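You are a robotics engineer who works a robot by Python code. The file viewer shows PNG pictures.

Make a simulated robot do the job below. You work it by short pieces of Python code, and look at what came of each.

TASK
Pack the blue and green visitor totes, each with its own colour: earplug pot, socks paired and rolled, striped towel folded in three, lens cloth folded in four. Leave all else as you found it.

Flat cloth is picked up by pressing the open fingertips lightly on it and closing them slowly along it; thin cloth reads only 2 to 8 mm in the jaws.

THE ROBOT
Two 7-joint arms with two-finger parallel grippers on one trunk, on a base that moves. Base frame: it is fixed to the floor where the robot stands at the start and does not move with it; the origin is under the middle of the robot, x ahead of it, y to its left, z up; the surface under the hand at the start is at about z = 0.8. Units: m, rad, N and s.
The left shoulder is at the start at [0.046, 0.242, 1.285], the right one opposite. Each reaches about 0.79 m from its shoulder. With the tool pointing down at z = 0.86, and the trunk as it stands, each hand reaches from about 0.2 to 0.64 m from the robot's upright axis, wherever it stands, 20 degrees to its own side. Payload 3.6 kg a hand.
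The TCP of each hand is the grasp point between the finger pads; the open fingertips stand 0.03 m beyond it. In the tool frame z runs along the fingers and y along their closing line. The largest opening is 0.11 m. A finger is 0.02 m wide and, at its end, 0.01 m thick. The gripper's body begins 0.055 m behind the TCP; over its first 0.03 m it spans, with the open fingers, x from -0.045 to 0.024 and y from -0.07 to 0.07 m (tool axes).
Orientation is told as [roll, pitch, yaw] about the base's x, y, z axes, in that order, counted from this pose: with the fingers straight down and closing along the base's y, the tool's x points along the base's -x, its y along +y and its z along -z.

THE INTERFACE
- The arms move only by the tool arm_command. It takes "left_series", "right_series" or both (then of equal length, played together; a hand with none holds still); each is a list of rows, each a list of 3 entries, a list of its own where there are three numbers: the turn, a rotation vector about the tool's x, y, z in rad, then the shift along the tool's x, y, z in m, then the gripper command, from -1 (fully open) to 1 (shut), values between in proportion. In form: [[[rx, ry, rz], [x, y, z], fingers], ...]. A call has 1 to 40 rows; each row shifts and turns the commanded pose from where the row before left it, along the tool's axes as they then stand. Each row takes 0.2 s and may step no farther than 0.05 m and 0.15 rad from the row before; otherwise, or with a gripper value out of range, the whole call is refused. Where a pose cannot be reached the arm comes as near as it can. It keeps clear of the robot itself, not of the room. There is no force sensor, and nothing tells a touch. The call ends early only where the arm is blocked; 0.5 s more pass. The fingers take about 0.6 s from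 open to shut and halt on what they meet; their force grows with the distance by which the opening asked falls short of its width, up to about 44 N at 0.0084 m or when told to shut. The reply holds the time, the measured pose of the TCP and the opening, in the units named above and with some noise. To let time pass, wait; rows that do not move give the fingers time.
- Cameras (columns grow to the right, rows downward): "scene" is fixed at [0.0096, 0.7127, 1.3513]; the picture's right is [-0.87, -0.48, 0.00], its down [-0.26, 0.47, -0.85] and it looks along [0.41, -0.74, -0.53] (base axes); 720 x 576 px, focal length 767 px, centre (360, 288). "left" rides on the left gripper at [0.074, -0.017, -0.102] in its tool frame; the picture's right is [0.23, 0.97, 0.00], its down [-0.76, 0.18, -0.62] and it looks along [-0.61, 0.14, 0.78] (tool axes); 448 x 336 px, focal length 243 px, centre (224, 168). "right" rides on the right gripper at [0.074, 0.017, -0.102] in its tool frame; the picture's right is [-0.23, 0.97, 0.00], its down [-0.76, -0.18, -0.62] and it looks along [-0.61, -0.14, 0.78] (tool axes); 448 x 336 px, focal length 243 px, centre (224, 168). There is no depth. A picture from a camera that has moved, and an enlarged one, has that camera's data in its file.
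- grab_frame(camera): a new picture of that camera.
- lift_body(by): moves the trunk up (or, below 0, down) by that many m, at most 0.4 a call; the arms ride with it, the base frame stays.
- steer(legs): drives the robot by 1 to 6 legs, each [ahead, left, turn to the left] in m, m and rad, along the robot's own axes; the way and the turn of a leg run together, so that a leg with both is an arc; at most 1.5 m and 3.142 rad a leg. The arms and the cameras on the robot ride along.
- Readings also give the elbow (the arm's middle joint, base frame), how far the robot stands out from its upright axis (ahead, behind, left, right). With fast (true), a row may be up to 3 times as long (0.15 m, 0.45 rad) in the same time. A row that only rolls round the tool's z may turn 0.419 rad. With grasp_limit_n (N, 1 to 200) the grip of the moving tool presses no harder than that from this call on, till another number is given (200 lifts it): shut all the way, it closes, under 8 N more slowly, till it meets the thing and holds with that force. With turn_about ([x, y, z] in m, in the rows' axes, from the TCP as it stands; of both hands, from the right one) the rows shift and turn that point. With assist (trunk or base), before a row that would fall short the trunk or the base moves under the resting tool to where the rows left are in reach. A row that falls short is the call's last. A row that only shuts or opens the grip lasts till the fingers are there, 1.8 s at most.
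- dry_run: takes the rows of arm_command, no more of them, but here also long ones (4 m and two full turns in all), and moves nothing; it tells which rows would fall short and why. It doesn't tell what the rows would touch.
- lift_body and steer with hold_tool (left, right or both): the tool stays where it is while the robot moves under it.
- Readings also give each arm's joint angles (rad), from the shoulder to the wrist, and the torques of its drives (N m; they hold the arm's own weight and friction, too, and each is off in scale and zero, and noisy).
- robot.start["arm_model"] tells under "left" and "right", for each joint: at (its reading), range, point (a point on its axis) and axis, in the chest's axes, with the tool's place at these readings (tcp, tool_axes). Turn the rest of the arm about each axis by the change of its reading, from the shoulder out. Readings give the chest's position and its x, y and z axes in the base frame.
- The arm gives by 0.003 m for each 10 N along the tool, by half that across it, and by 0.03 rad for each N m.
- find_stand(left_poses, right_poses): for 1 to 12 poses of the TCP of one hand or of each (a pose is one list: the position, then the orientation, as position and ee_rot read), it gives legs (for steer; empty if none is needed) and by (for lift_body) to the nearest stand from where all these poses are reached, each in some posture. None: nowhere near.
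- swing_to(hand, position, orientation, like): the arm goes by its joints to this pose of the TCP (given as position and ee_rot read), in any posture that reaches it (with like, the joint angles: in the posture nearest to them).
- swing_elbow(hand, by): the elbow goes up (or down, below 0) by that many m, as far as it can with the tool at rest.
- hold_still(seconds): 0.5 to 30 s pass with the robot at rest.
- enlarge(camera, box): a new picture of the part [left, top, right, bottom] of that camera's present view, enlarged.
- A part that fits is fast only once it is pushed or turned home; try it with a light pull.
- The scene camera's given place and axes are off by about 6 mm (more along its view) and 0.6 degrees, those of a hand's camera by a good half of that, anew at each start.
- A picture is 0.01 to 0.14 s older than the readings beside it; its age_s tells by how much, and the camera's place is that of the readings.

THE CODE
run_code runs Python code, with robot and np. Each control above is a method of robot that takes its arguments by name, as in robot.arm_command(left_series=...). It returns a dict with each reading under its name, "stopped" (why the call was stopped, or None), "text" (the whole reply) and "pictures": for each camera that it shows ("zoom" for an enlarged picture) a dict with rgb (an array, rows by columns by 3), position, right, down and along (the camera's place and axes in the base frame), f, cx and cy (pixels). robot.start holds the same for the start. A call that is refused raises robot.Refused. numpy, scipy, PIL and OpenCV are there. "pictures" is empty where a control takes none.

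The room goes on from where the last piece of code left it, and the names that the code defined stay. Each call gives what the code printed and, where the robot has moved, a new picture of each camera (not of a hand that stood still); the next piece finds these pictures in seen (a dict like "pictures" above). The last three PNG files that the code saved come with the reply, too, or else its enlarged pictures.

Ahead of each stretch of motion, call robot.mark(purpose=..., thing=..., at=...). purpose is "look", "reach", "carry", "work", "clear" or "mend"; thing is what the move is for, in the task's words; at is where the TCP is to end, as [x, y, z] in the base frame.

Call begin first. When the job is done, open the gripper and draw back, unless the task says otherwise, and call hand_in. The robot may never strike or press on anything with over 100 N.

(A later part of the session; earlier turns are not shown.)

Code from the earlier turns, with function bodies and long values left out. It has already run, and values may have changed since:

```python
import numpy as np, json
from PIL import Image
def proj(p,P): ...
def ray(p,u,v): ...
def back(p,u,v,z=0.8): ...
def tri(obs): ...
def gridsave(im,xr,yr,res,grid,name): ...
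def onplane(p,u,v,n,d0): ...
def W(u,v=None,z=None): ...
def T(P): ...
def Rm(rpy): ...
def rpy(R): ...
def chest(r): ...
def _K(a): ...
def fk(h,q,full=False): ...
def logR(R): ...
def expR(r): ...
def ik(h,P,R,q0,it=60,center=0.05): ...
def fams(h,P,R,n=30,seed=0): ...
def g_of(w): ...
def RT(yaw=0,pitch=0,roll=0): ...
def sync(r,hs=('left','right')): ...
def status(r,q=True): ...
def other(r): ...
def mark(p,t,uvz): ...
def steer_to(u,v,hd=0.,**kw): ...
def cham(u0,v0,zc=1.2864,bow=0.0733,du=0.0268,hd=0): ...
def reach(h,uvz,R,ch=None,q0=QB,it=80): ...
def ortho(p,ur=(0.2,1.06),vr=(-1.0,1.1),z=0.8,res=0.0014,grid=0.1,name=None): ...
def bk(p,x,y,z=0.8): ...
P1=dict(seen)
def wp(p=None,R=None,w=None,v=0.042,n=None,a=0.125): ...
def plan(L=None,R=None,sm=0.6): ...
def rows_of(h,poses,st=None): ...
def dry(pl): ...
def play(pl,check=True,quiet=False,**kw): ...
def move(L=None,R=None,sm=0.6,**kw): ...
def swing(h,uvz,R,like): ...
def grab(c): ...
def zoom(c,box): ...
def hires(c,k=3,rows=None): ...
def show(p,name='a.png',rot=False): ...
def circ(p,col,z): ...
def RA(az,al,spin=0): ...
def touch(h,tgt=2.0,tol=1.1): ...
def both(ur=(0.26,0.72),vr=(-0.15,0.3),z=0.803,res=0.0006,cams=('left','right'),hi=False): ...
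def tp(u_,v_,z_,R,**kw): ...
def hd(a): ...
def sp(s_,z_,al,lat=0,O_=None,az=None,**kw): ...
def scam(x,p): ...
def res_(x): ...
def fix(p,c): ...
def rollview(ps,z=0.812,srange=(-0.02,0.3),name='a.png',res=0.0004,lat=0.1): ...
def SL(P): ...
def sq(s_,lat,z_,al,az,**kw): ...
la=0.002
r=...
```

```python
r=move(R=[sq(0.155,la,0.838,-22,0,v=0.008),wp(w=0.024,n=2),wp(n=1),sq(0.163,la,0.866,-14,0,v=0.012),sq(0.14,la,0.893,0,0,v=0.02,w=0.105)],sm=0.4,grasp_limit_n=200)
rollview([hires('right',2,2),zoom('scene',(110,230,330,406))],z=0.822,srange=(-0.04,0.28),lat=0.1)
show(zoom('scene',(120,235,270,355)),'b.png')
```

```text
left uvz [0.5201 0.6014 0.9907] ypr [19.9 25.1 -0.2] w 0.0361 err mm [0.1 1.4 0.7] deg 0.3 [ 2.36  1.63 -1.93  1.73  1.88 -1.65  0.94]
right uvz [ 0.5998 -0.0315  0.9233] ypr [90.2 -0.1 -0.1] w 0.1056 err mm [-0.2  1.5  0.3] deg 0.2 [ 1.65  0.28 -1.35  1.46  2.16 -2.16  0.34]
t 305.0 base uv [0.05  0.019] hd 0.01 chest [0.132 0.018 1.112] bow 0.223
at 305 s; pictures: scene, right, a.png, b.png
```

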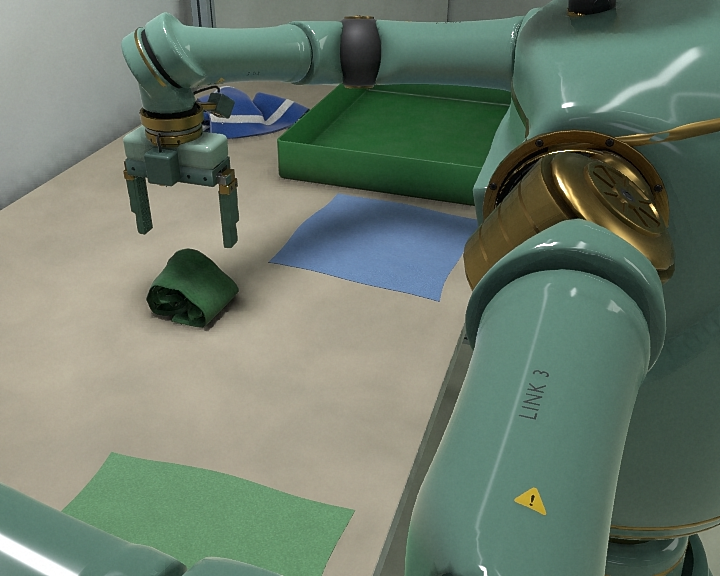

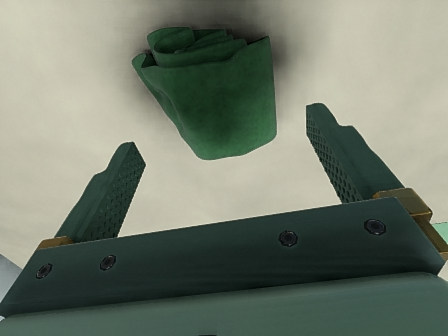

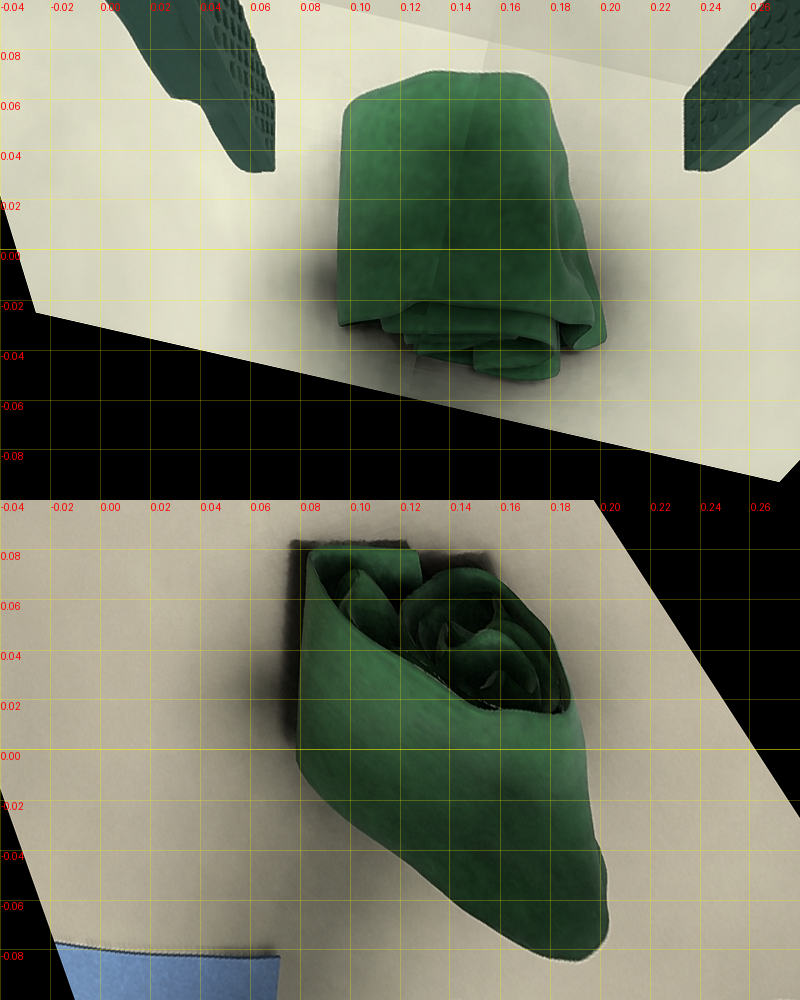

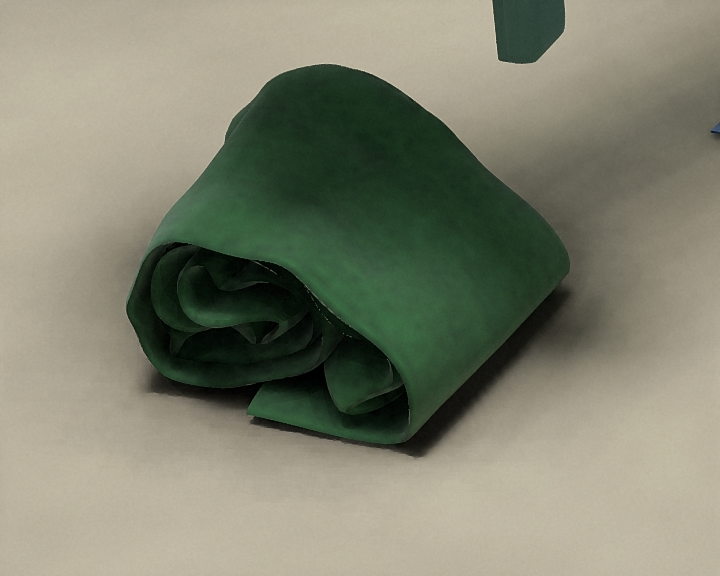

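```python
mark('reach','green socks rolled',(0.602,-0.027,0.831))
la=0.007
r=move(R=[sq(0.142,la,0.85,0,2,w=0.11,v=0.025),sq(0.142,la,0.8012,0,2,v=0.014)],sm=0.5)
r=move(R=[sq(0.162,la,0.8012,0,2,w=0.065,n=4),sq(0.165,la,0.8012,0,2,w=0.026,n=4),wp(n=1)],sm=0,grasp_limit_n=10)
show(zoom('right',(104,0,344,180)),'a.png');show(zoom('scene',(120,235,270,355)),'b.png')
```

```text
left uvz [0.5201 0.6015 0.9905] ypr [19.9 25.1 -0.1] w 0.0361 err mm [0.1 1.5 0.5] deg 0.2 [ 2.36  1.63 -1.93  1.73  1.88 -1.65  0.94]
right uvz [ 0.6014 -0.026   0.832 ] ypr [92.2 -0.1 -0.3] w 0.11 err mm [-0.6  2.   0.8] deg 0.3 [ 1.45  0.25 -1.34  1.4   1.89 -2.02  0.17]
t 306.8 base uv [0.05  0.019] hd 0.01 chest [0.132 0.018 1.112] bow 0.223
left uvz [0.5201 0.6015 0.9904] ypr [19.9 25.1 -0.1] w 0.0361 err mm [0.1 1.5 0.4] deg 0.2 [ 2.36  1.63 -1.93  1.73  1.88 -1.65  0.94]
right uvz [ 0.6249 -0.0261  0.8317] ypr [92.1 -0.  -0.1] w 0.0257 err mm [-0.1  1.9  0.5] deg 0.1 [ 1.46  0.2  -1.32  1.27  1.87 -2.01  0.08]
t 313.5 base uv [0.05  0.019] hd 0.01 chest [0.132 0.018 1.112] bow 0.223
at 314 s; pictures: scene, right, a.png, b.png
```

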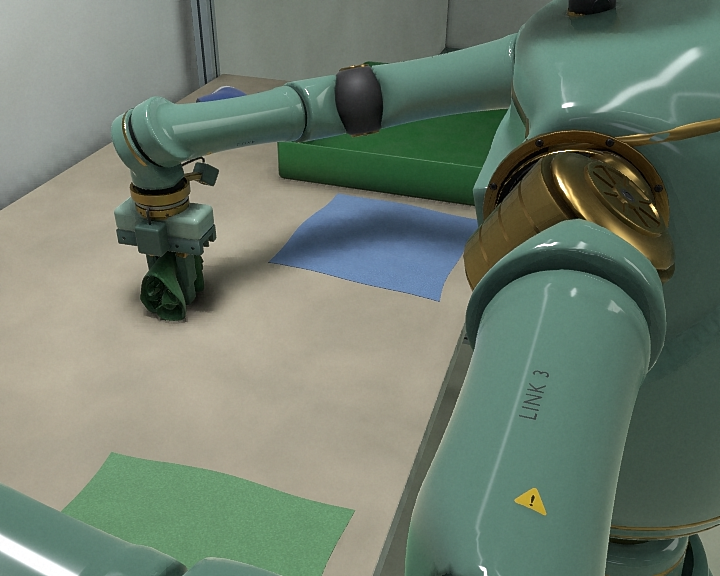

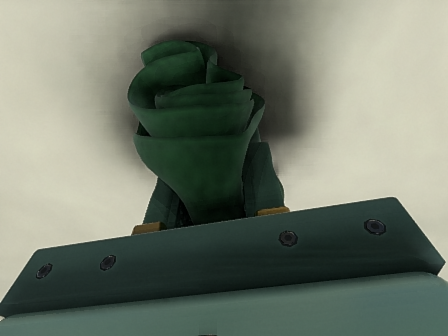

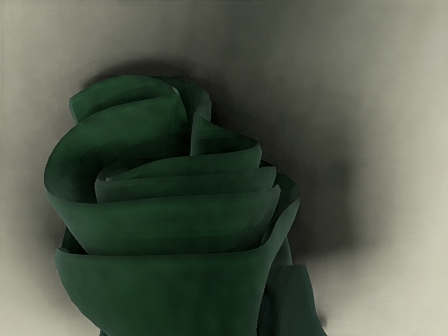

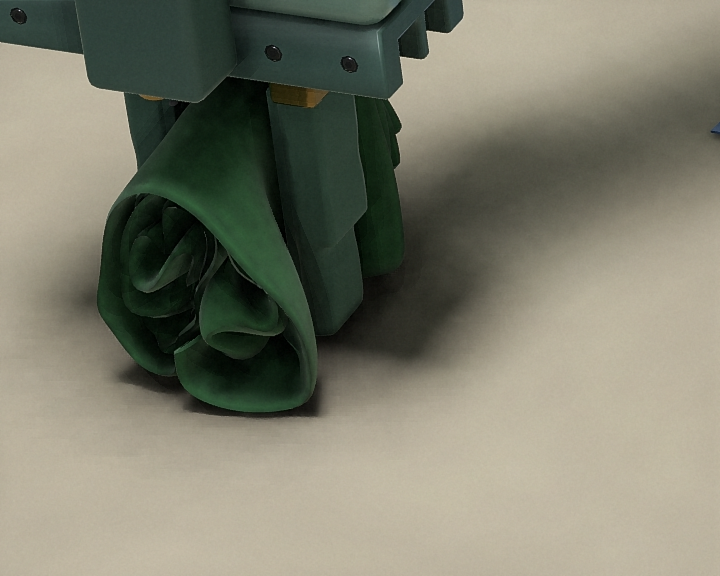

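```python
mark('carry','green socks rolled',(0.385,-0.595,0.836))
r=move(R=[wp(w=0.021,n=2),wp((0.618,-0.04,0.89),v=0.022),wp((0.56,-0.20,0.94),RT(65),v=0.035),wp((0.44,-0.47,0.945),RT(12),v=0.04),wp((0.388,-0.61,0.925),RT(0),v=0.035),wp((0.388,-0.61,0.875),v=0.025)],sm=0.9)
p=grab('right');ortho(p,(0.26,0.55),(-0.85,-0.42),z=0.805,res=0.0005,grid=0.02,name='b.png')
```

```text
left uvz [0.5203 0.6012 0.9905] ypr [19.9 25.1 -0.1] w 0.0361 err mm [0.3 1.2 0.5] deg 0.2 [ 2.36  1.63 -1.93  1.73  1.88 -1.65  0.94]
right uvz [ 0.3875 -0.6097  0.8746] ypr [0.  0.1 0.3] w 0.0221 err mm [-0.5  0.3 -0.4] deg 0.3 [ 1.61  1.8  -1.57  1.63  2.11 -1.66  0.33]
t 319.7 base uv [0.05  0.019] hd 0.01 chest [0.132 0.018 1.112] bow 0.223
at 320 s; pictures: scene, right, b.png
```

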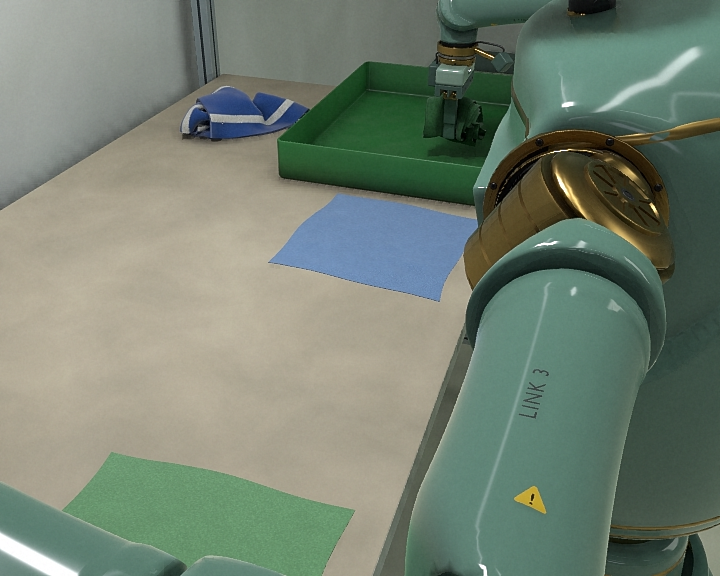

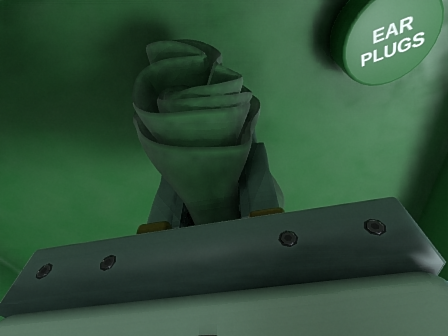

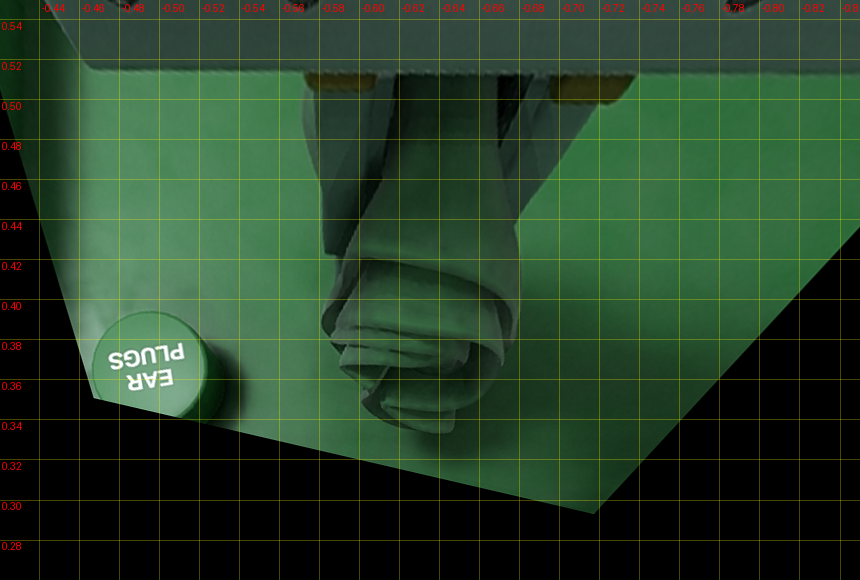

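```python
Rt=RA(-90,10,0)
r=move(R=[tp(0.386,-0.606,0.822,Rt,v=0.014),tp(0.386,-0.598,0.8075,Rt,v=0.01),wp(n=1),tp(0.386,-0.598,0.808,RA(-90,4,0),w=0.08,n=6),wp(n=1)],sm=0.4)
mark('clear','green socks rolled',(0.385,-0.58,0.945))
r=move(R=[wp((0.387,-0.594,0.90),RT(0),v=0.02),wp((0.372,-0.585,0.945),v=0.03)],sm=0.6,grasp_limit_n=200)
show(zoom('right',(84,0,364,210)),'a.png');ortho(hires('right',2,2),(0.26,0.55),(-0.85,-0.42),z=0.825,res=0.0005,grid=0.02,name='b.png')
```

```text
left uvz [0.5202 0.6013 0.9905] ypr [19.9 25.1 -0.1] w 0.0361 err mm [0.2 1.3 0.5] deg 0.2 [ 2.36  1.63 -1.93  1.73  1.88 -1.65  0.94]
right uvz [ 0.3862 -0.5954  0.8374] ypr [-0. -0. -4.] w 0.0803 err mm [ 0.2  0.5 -0.5] deg 0.0 [ 1.55  1.8  -1.64  1.72  1.94 -1.49  0.39]
t 323.6 base uv [0.05  0.019] hd 0.01 chest [0.132 0.018 1.112] bow 0.223
left uvz [0.5202 0.6012 0.9905] ypr [19.9 25.1 -0.1] w 0.0361 err mm [0.2 1.2 0.5] deg 0.2 [ 2.35  1.63 -1.93  1.73  1.88 -1.65  0.94]
right uvz [ 0.371  -0.5847  0.9456] ypr [-0.1 -0.   0.2] w 0.0803 err mm [-1.   0.3  0.6] deg 0.2 [ 1.62  1.89 -1.37  1.78  2.27 -1.94  0.54]
t 325.5 base uv [0.05  0.019] hd 0.01 chest [0.132 0.018 1.113] bow 0.222
at 326 s; pictures: scene, right, a.png, b.png
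```

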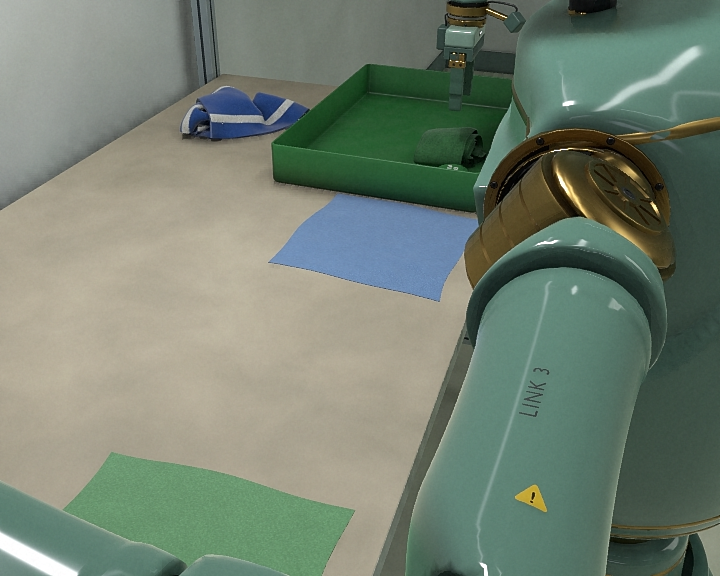

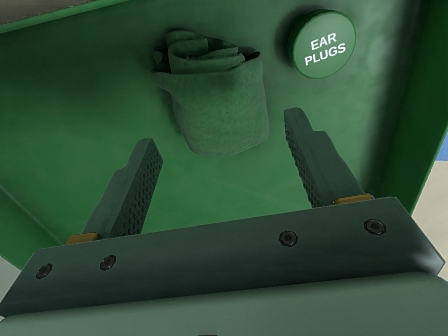

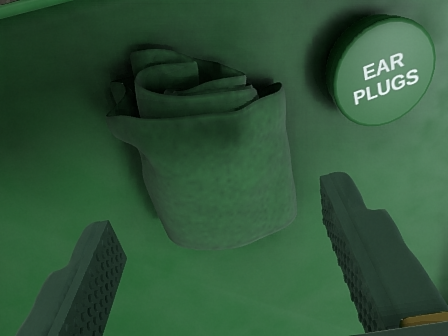

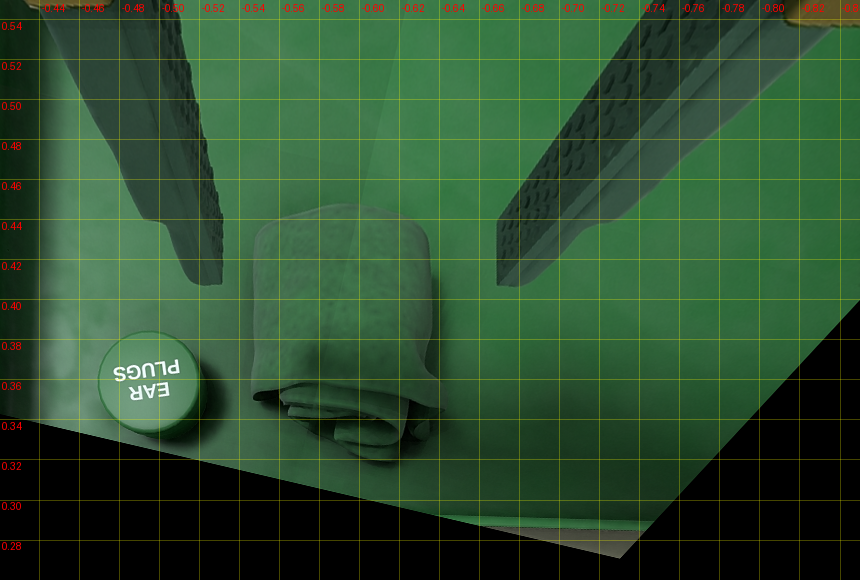

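```python
a=ortho(fix(P1['scene'],'scene'),(0.25,0.75),(-1.0,-0.1),z=0.87,res=0.001,grid=0.05,name='a.png')
p=grab('scene');b=ortho(p,(0.25,0.75),(-1.0,-0.1),z=0.87,res=0.001,grid=0.05,name='b.png')
Image.fromarray(np.vstack([np.array(Image.open('a.png')),np.array(Image.open('b.png'))])).save('a.png')
z=zoom('scene',(400,105,500,185));Image.fromarray(np.clip((z['rgb']/255.)**0.6*255,0,255).astype('u1')).save('b.png')
z=zoom('right',(140,20,280,125));Image.fromarray(np.clip((z['rgb']/255.)**0.6*255,0,255).astype('u1')).resize((896,672)).save('c.png')
```

```text
at 326 s; pictures: a.png, b.png, c.png
```

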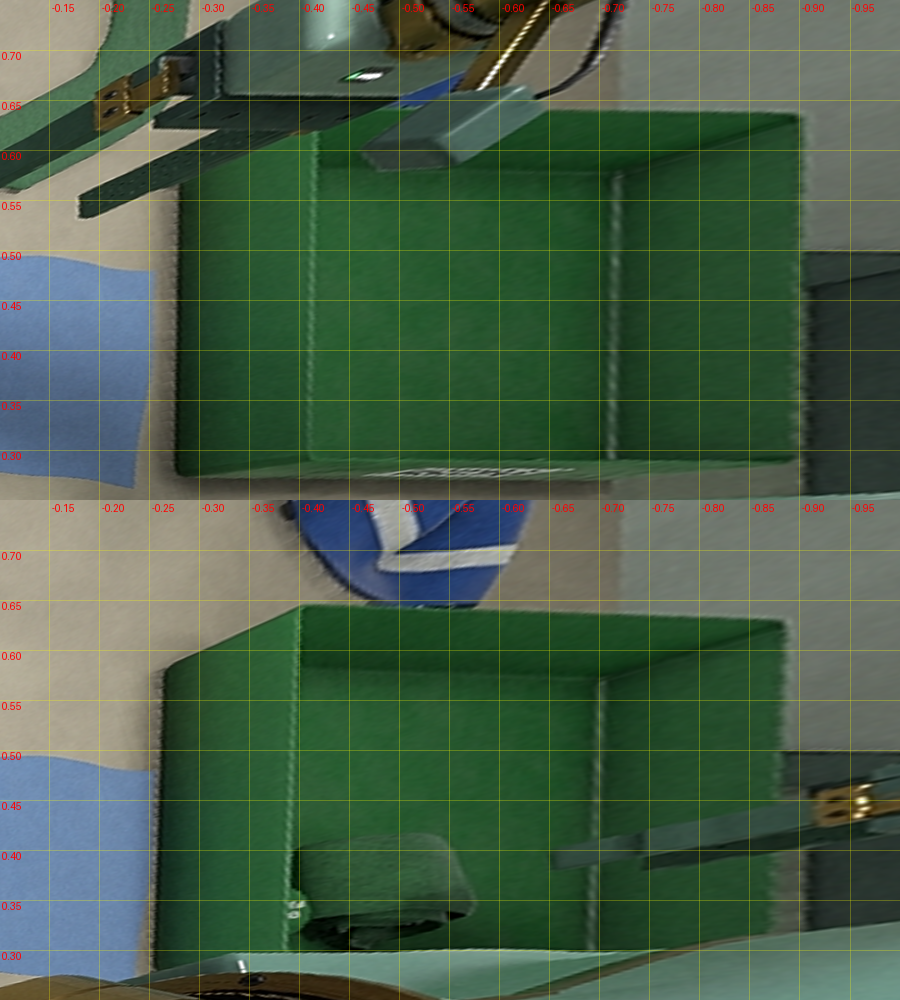

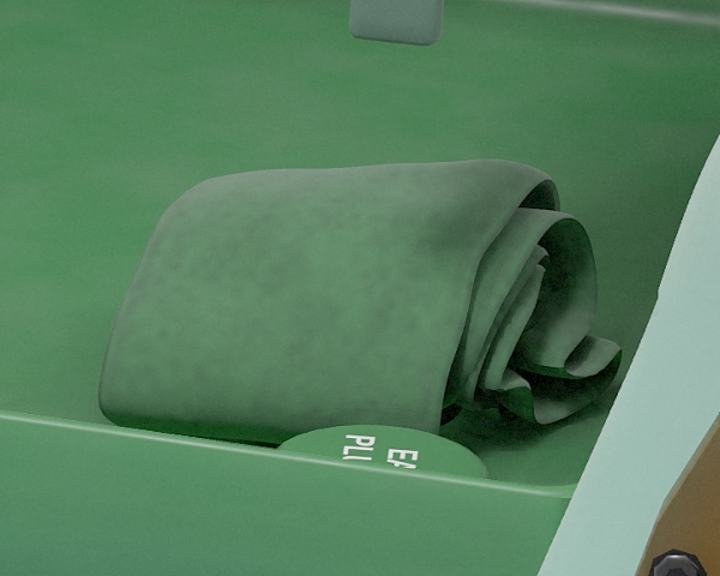

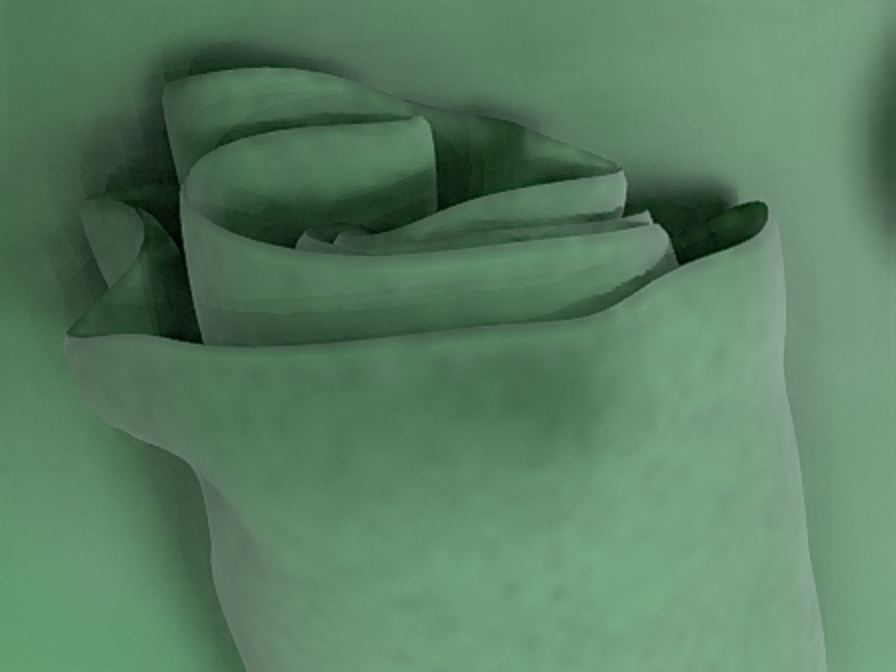

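```python
mark('reach','blue striped towel',(0.62,-0.72,1.03))
r=move(L=[wp((0.55,0.40,1.02),RT(0,22)),wp((0.58,0.14,1.03),RT(-30,22),w=0.05)],R=[wp((0.47,-0.42,1.0),RT(0,10),w=0.05),wp((0.60,-0.17,1.04),RT(10,18))],sm=0.9)
r=steer_to(0.06,-0.54)
HL=hires('left',3,2);HR=hires('right',3,2);show(HL,'a.png');show(HR,'b.png')
```

```text
left uvz [0.5808 0.14   1.0298] ypr [-29.9  22.1  -0.1] w 0.0499 err mm [ 0.8 -0.  -0.2] deg 0.2 [ 2.28  0.66 -1.85  1.93  2.08 -1.39  1.12]
right uvz [ 0.5999 -0.1689  1.041 ] ypr [ 9.7 17.9  0. ] w 0.0502 err mm [-0.1  1.1  1. ] deg 0.3 [ 1.82  0.74 -1.23  1.85  2.17 -2.13  1.64]
t 329.4 base uv [0.05  0.019] hd 0.01 chest [0.132 0.018 1.113] bow 0.222
left uvz [ 0.5911 -0.4119  1.0295] ypr [-30.   22.1  -0.1] w 0.0499 err mm [0. 0. 0.] deg 0.0 [ 2.28  0.66 -1.85  1.93  2.08 -1.39  1.12]
right uvz [ 0.6087 -0.7208  1.0408] ypr [ 9.5 17.8  0. ] w 0.0502 err mm [0. 0. 0.] deg 0.0 [ 1.82  0.74 -1.23  1.85  2.17 -2.13  1.64]
t 332.9 base uv [ 0.06  -0.536] hd 0.005 chest [ 0.142 -0.532  1.113] bow 0.223
at 333 s; pictures: scene, right, left, a.png, b.png
```

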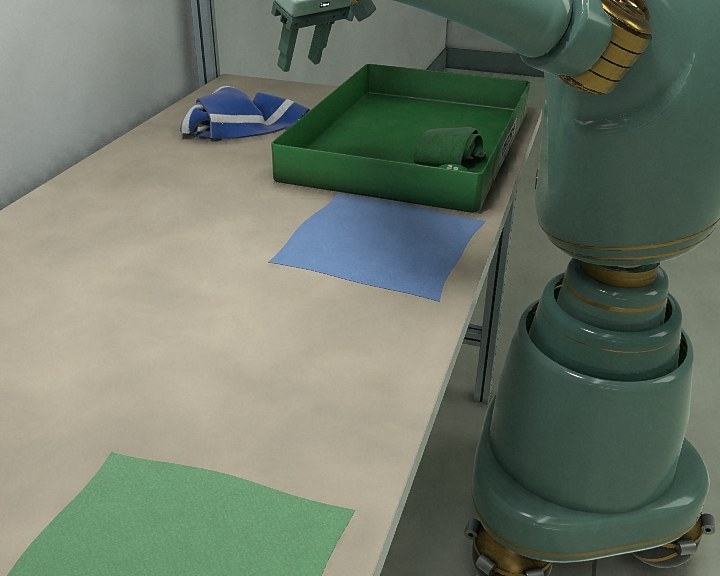

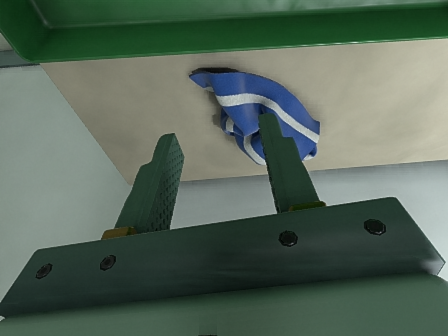

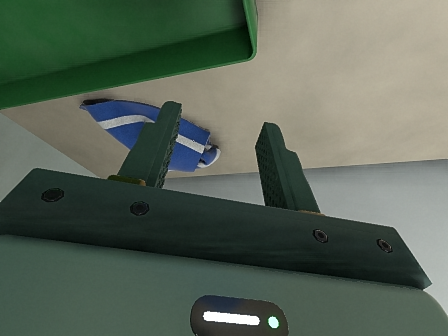

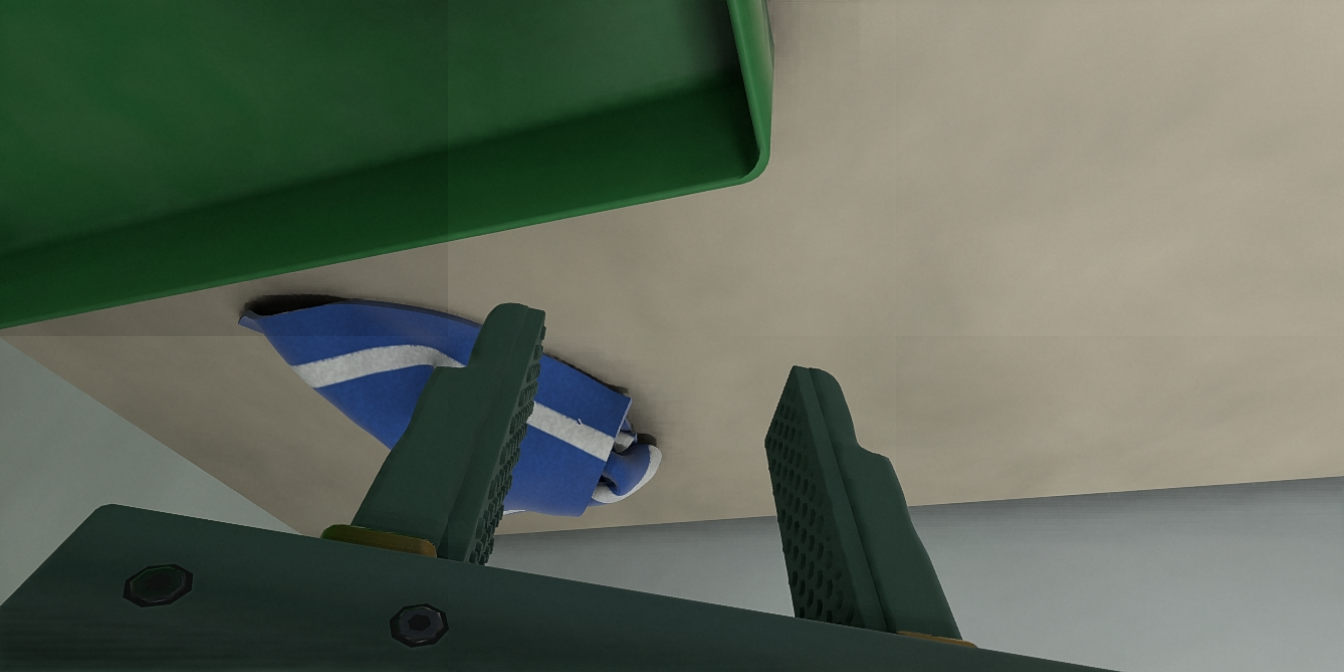

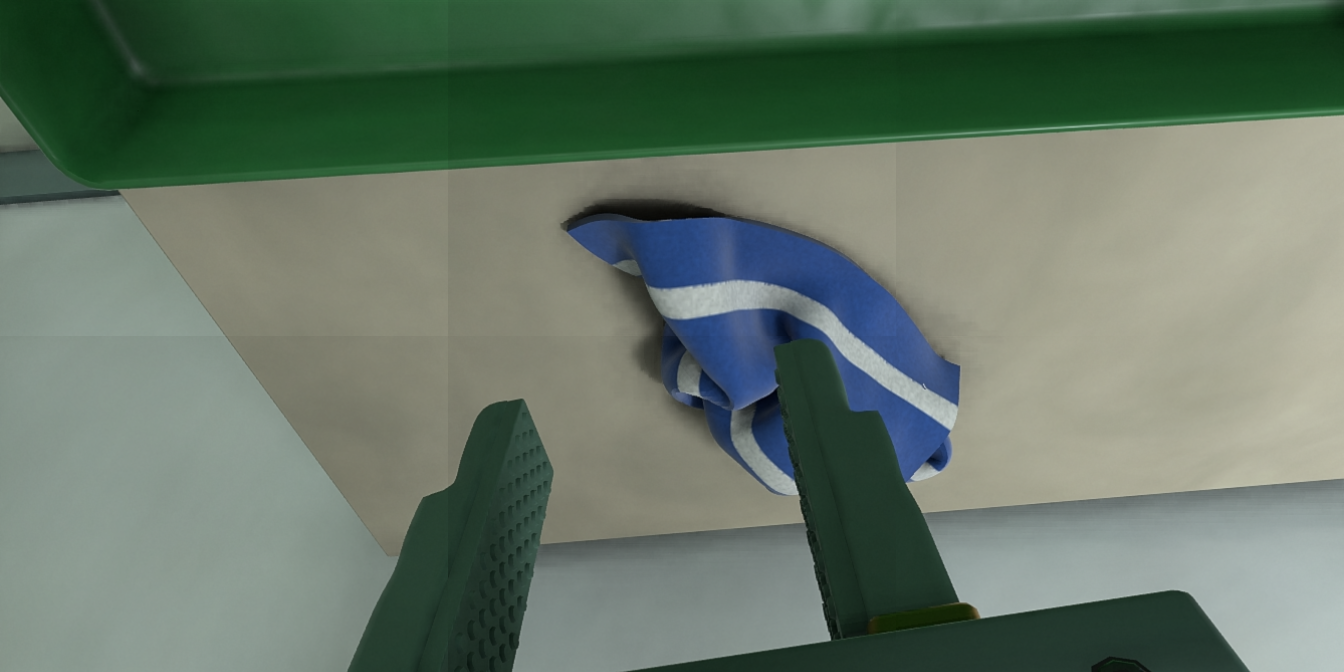

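```python
def t3(*obs):
    X,e=tri(list(obs));return T(X).round(4),[x.tolist() for x in e]
print('B',t3((HR,566,230),(HL,239,321)))
print('A',t3((HR,960,366),(HL,631,397)))
print('stripe at A',t3((HR,959,405),(HL,615,438)),t3((HR,952,430),(HL,607,461)))
print('glint',t3((HR,925,386),(HL,580,421)))
zr=zoom('right',(180,60,330,172));zl=zoom('left',(170,110,240,180));zs=zoom('scene',(170,75,320,150))
show(zr,'a.png');show(zl,'b.png');show(zs,'c.png')
for k in(1,2):
  print(ortho(HR,(0.62,1.0),(-0.88,-0.45),z=0.81,res=0.0006,grid=0.05).shape)
```

```text
B (array([ 0.7224, -0.7594,  0.7966]), [[-0.2, -1.0], [0.3, 0.6]])
A (array([ 0.8342, -0.537 ,  0.8051]), [[-0.0, -1.4], [0.3, 1.1]])
stripe at A (array([ 0.8367, -0.5454,  0.8343]), [[0.0, -0.6], [0.1, 0.4]]) (array([ 0.843 , -0.5516,  0.8473]), [[-0.1, -1.0], [0.2, 0.8]])
glint (array([ 0.8256, -0.5661,  0.8265]), [[-0.1, -1.3], [0.2, 1.0]])
(633, 717, 3)
(633, 717, 3)
at 333 s; pictures: a.png, b.png, c.png
```

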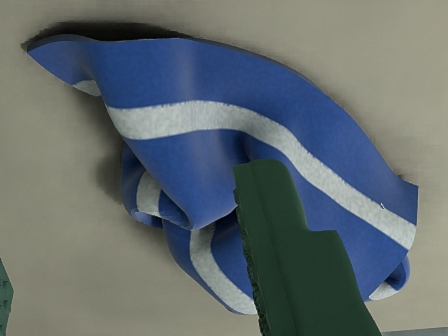

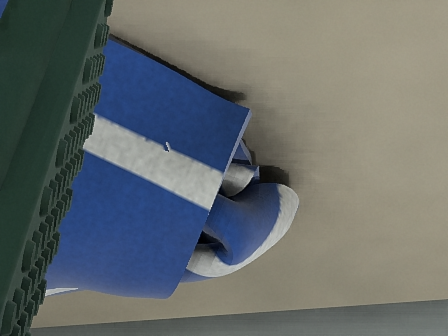

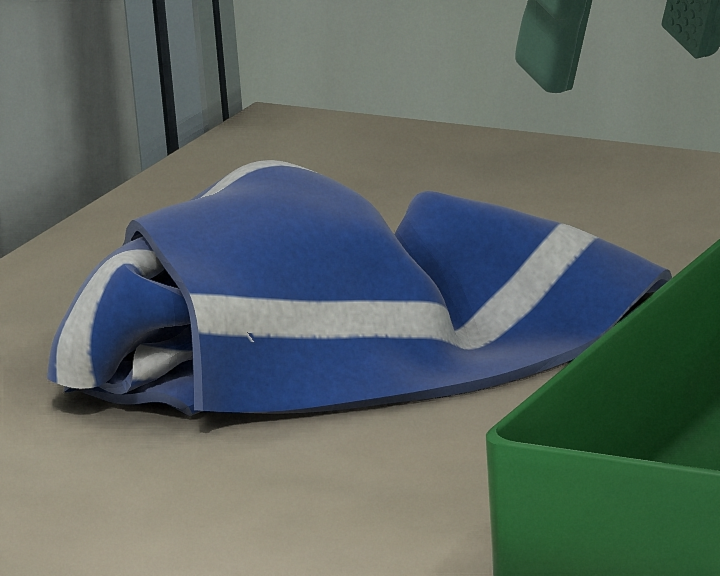

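```python
mark('reach','blue striped towel',(0.735,-0.735,0.832))
r=move(R=[tp(0.70,-0.735,0.94,RT(5,15),v=0.035),tp(0.728,-0.738,0.875,RT(5,12),v=0.025)],sm=0.7)
H2=hires('right',3,2);show(H2,'a.png');ortho(H2,(0.66,0.86),(-0.82,-0.6),z=0.803,res=0.0003,grid=0.02,name='b.png')
```

```text
left uvz [ 0.5908 -0.4119  1.0298] ypr [-30.   22.1  -0.1] w 0.0499 err mm [-0.3 -0.   0.3] deg 0.0 [ 2.28  0.66 -1.85  1.93  2.08 -1.39  1.12]
right uvz [ 0.7215 -0.739   0.9047] ypr [ 5.  12.1  0.2] w 0.0502 err mm [-0.3 -0.4  0.4] deg 0.2 [ 1.55  0.5  -1.2   1.25  1.78 -1.9   1.19]
t 334.9 base uv [ 0.06  -0.536] hd 0.005 chest [ 0.142 -0.532  1.113] bow 0.222
at 335 s; pictures: scene, right, a.png, b.png
```

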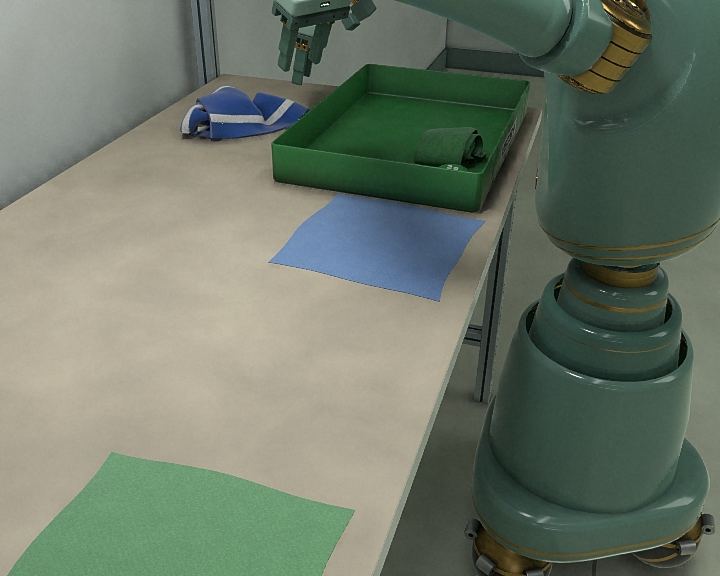

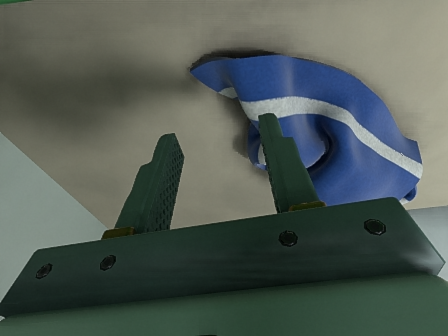

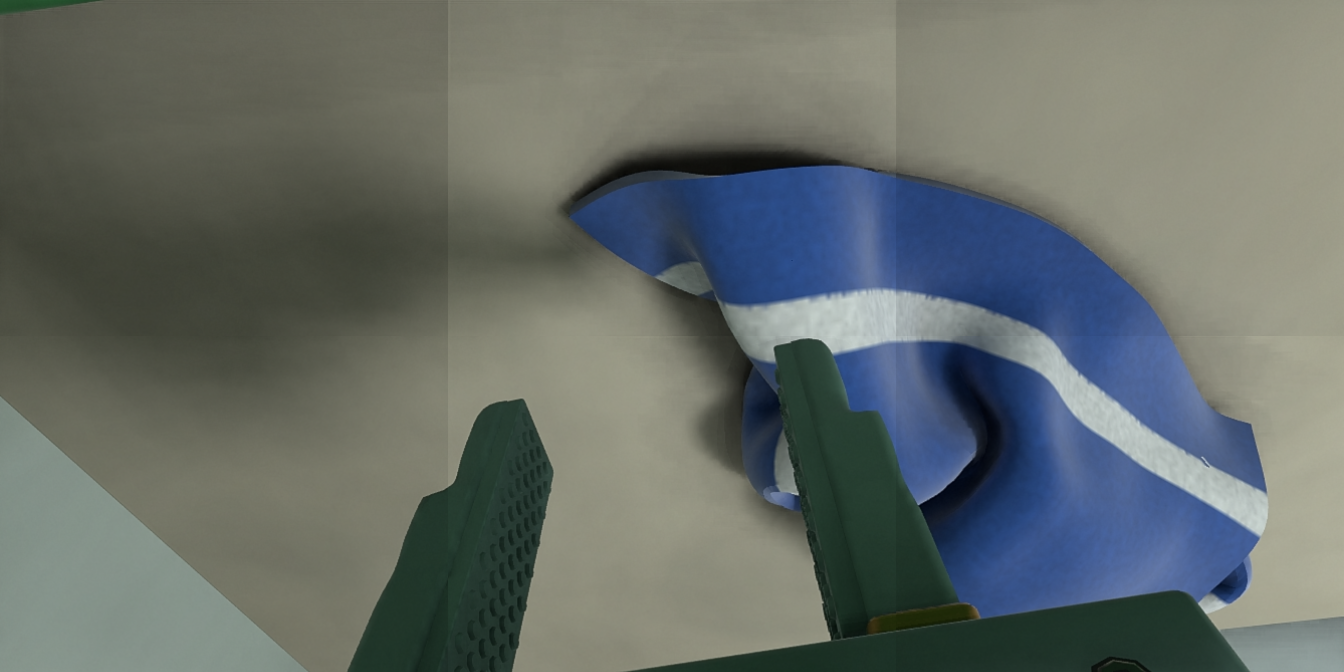

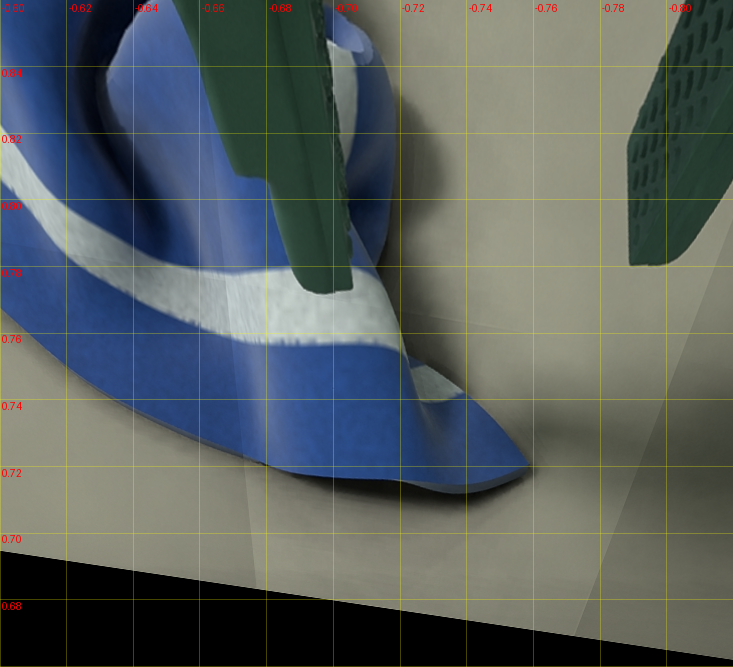

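```python
Rt=RT(0,10)
r=move(R=[tp(0.727,-0.736,0.83,Rt,w=0.038,v=0.02),tp(0.727,-0.736,0.8022,Rt,v=0.008)],sm=0.5)
e=touch('right');show(zoom('right',(124,50,344,215)),'a.png')
if e>0.9:
    r=move(R=[wp(w=0.0,n=6)],sm=0,grasp_limit_n=30)
    show(zoom('right',(124,50,344,215)),'b.png')
```

```text
left uvz [ 0.5898 -0.4118  1.0302] ypr [-30.   22.1  -0.1] w 0.0499 err mm [-1.3  0.1  0.7] deg 0.0 [ 2.28  0.66 -1.85  1.93  2.08 -1.39  1.12]
right uvz [ 0.722  -0.7357  0.8351] ypr [ 0.2 10.2  0.2] w 0.0382 err mm [0.2 0.3 3.4] deg 0.3 [ 1.45  0.45 -1.22  1.14  1.66 -1.77  1.18]
t 336.5 base uv [ 0.06  -0.536] hd 0.005 chest [ 0.141 -0.532  1.113] bow 0.221
left uvz [ 0.5899 -0.4116  1.0301] ypr [-30.   22.1  -0.1] w 0.0499 err mm [-1.2  0.2  0.6] deg 0.0 [ 2.28  0.66 -1.85  1.93  2.08 -1.39  1.12]
right uvz [ 0.722  -0.735   0.8356] ypr [ 0.1 10.2  0.2] w 0.0008 err mm [0.3 1.  3.9] deg 0.3 [ 1.45  0.45 -1.22  1.15  1.66 -1.77  1.19]
t 343.7 base uv [ 0.06  -0.536] hd 0.005 chest [ 0.141 -0.532  1.113] bow 0.222
at 344 s; pictures: scene, right, a.png, b.png
```

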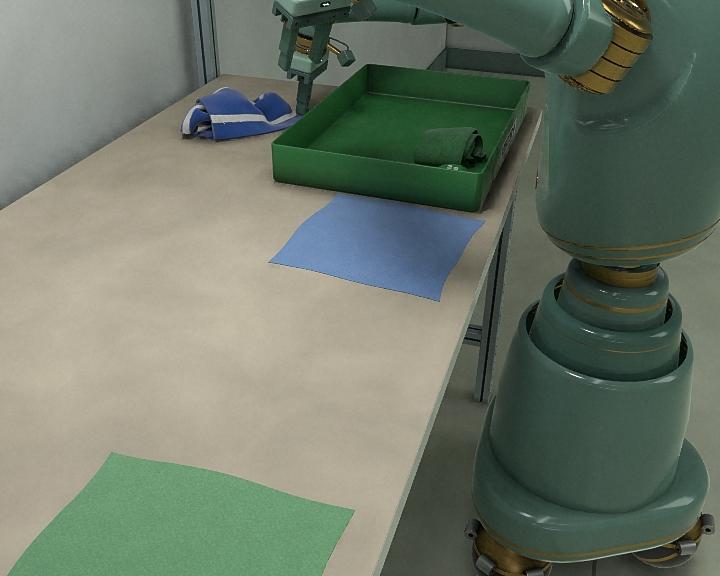

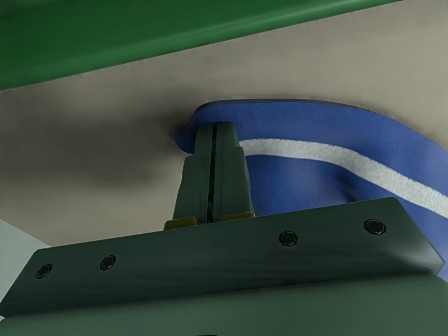

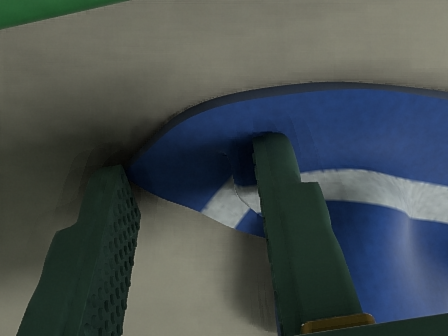

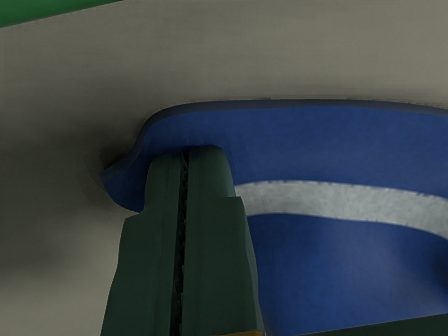

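```python
mark('mend','blue striped towel',(0.72,-0.735,0.87))
r=move(R=[tp(0.727,-0.736,0.82,Rt,v=0.012),tp(0.722,-0.738,0.845,Rt,w=0.06,v=0.02)],sm=0.4,grasp_limit_n=200)
H2=hires('right',3,2);show(H2,'a.png');ortho(H2,(0.66,0.86),(-0.82,-0.6),z=0.803,res=0.0003,grid=0.02,name='b.png')
show(zoom('left',(60,80,160,155)),'c.png')
```

```text
left uvz [ 0.5908 -0.412   1.0296] ypr [-30.   22.1  -0.1] w 0.0499 err mm [-0.3 -0.1  0.1] deg 0.0 [ 2.28  0.66 -1.85  1.93  2.08 -1.39  1.12]
right uvz [ 0.7173 -0.738   0.875 ] ypr [-0.  10.2  0.2] w 0.0601 err mm [ 0.5 -0.   0.5] deg 0.3 [ 1.51  0.49 -1.21  1.22  1.75 -1.88  1.27]
t 345.1 base uv [ 0.06  -0.536] hd 0.005 chest [ 0.142 -0.532  1.113] bow 0.222
at 345 s; pictures: scene, right, a.png, b.png, c.png
```

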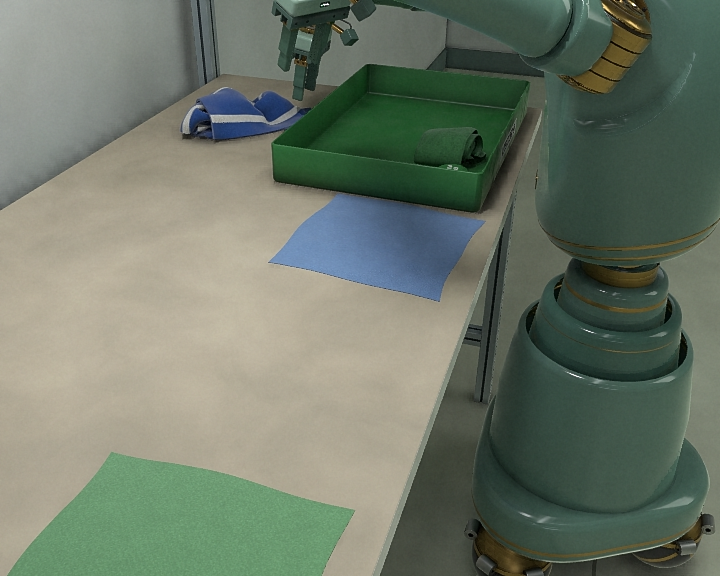

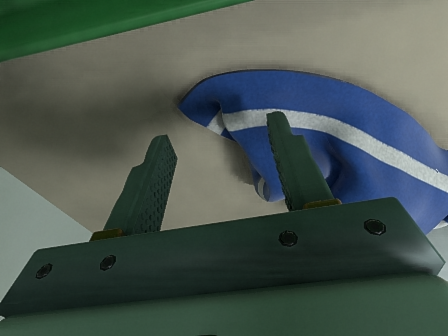

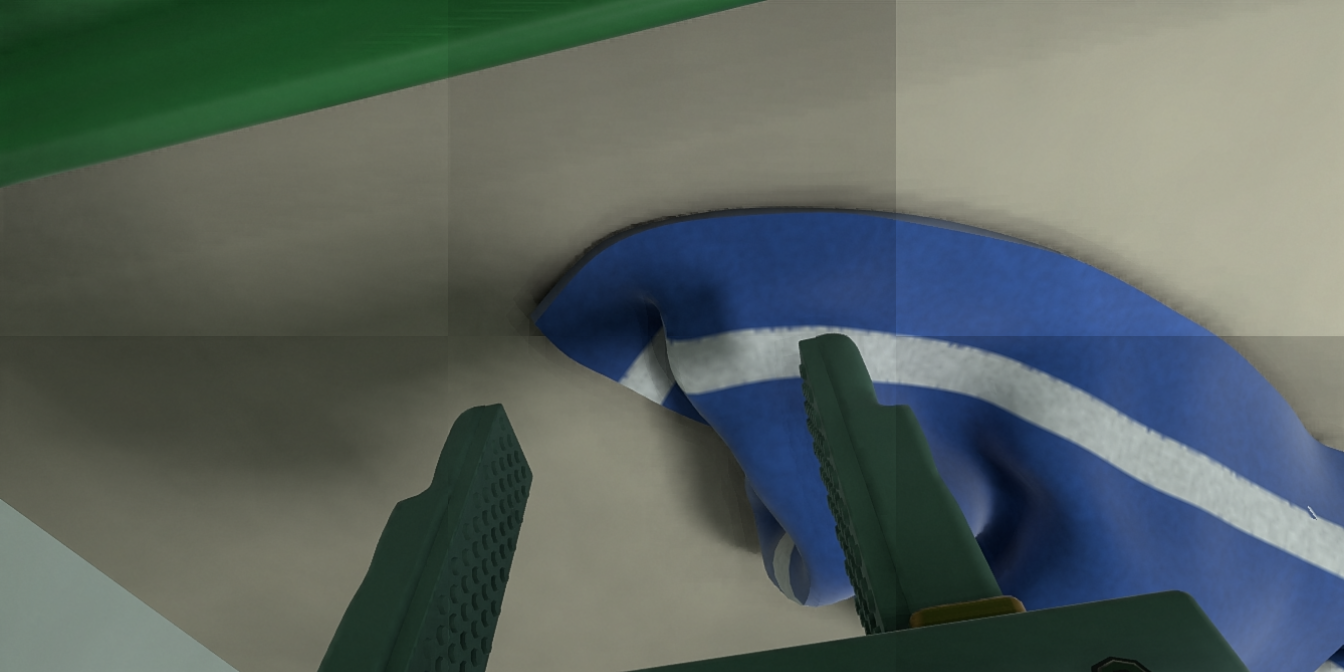

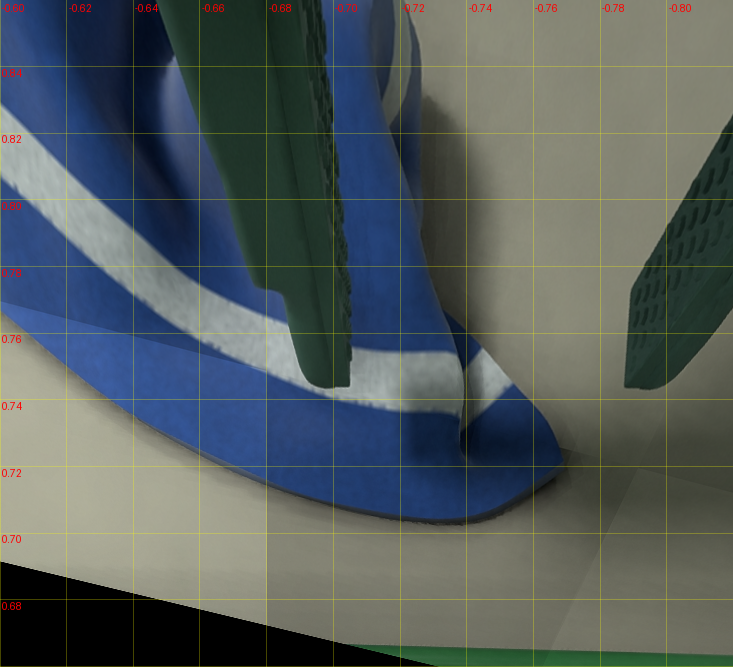

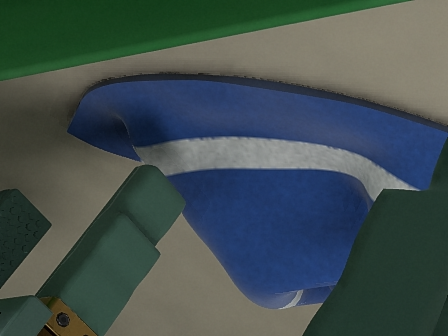

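```python
Rt=RT(88)
r=move(R=[tp(0.728,-0.752,0.835,RT(80),w=0.066,a=0.14),tp(0.729,-0.753,0.815,Rt,v=0.02),tp(0.729,-0.753,0.7975,Rt,v=0.008)],sm=0.5)
e=touch('right');show(zoom('right',(104,50,344,230)),'a.png')
if e>0.9:
    r=move(R=[wp(w=0.0,n=7)],sm=0,grasp_limit_n=30)
    show(zoom('right',(124,50,344,215)),'b.png')
```

```text
left uvz [ 0.5904 -0.4119  1.0299] ypr [-30.   22.1  -0.1] w 0.0499 err mm [-0.7 -0.1  0.4] deg 0.0 [ 2.28  0.66 -1.85  1.93  2.08 -1.39  1.12]
right uvz [ 0.7288 -0.7529  0.8301] ypr [87.8 -0.1 -0.3] w 0.066 err mm [-0.2  0.1  2.6] deg 0.4 [ 1.46  0.31 -1.08  0.82  1.72 -1.97 -0.48]
t 348.4 base uv [ 0.06  -0.536] hd 0.005 chest [ 0.141 -0.532  1.113] bow 0.222
left uvz [ 0.59   -0.412   1.0301] ypr [-30.   22.1  -0.1] w 0.0499 err mm [-1.  -0.1  0.6] deg 0.0 [ 2.28  0.66 -1.85  1.93  2.08 -1.39  1.12]
right uvz [ 0.7287 -0.7531  0.8301] ypr [88.1 -0.  -0.3] w 0.0047 err mm [-0.3 -0.1  2.6] deg 0.3 [ 1.46  0.31 -1.08  0.82  1.72 -1.96 -0.48]
t 357.0 base uv [ 0.06  -0.536] hd 0.005 chest [ 0.141 -0.532  1.113] bow 0.222
at 357 s; pictures: scene, right, a.png, b.png
```

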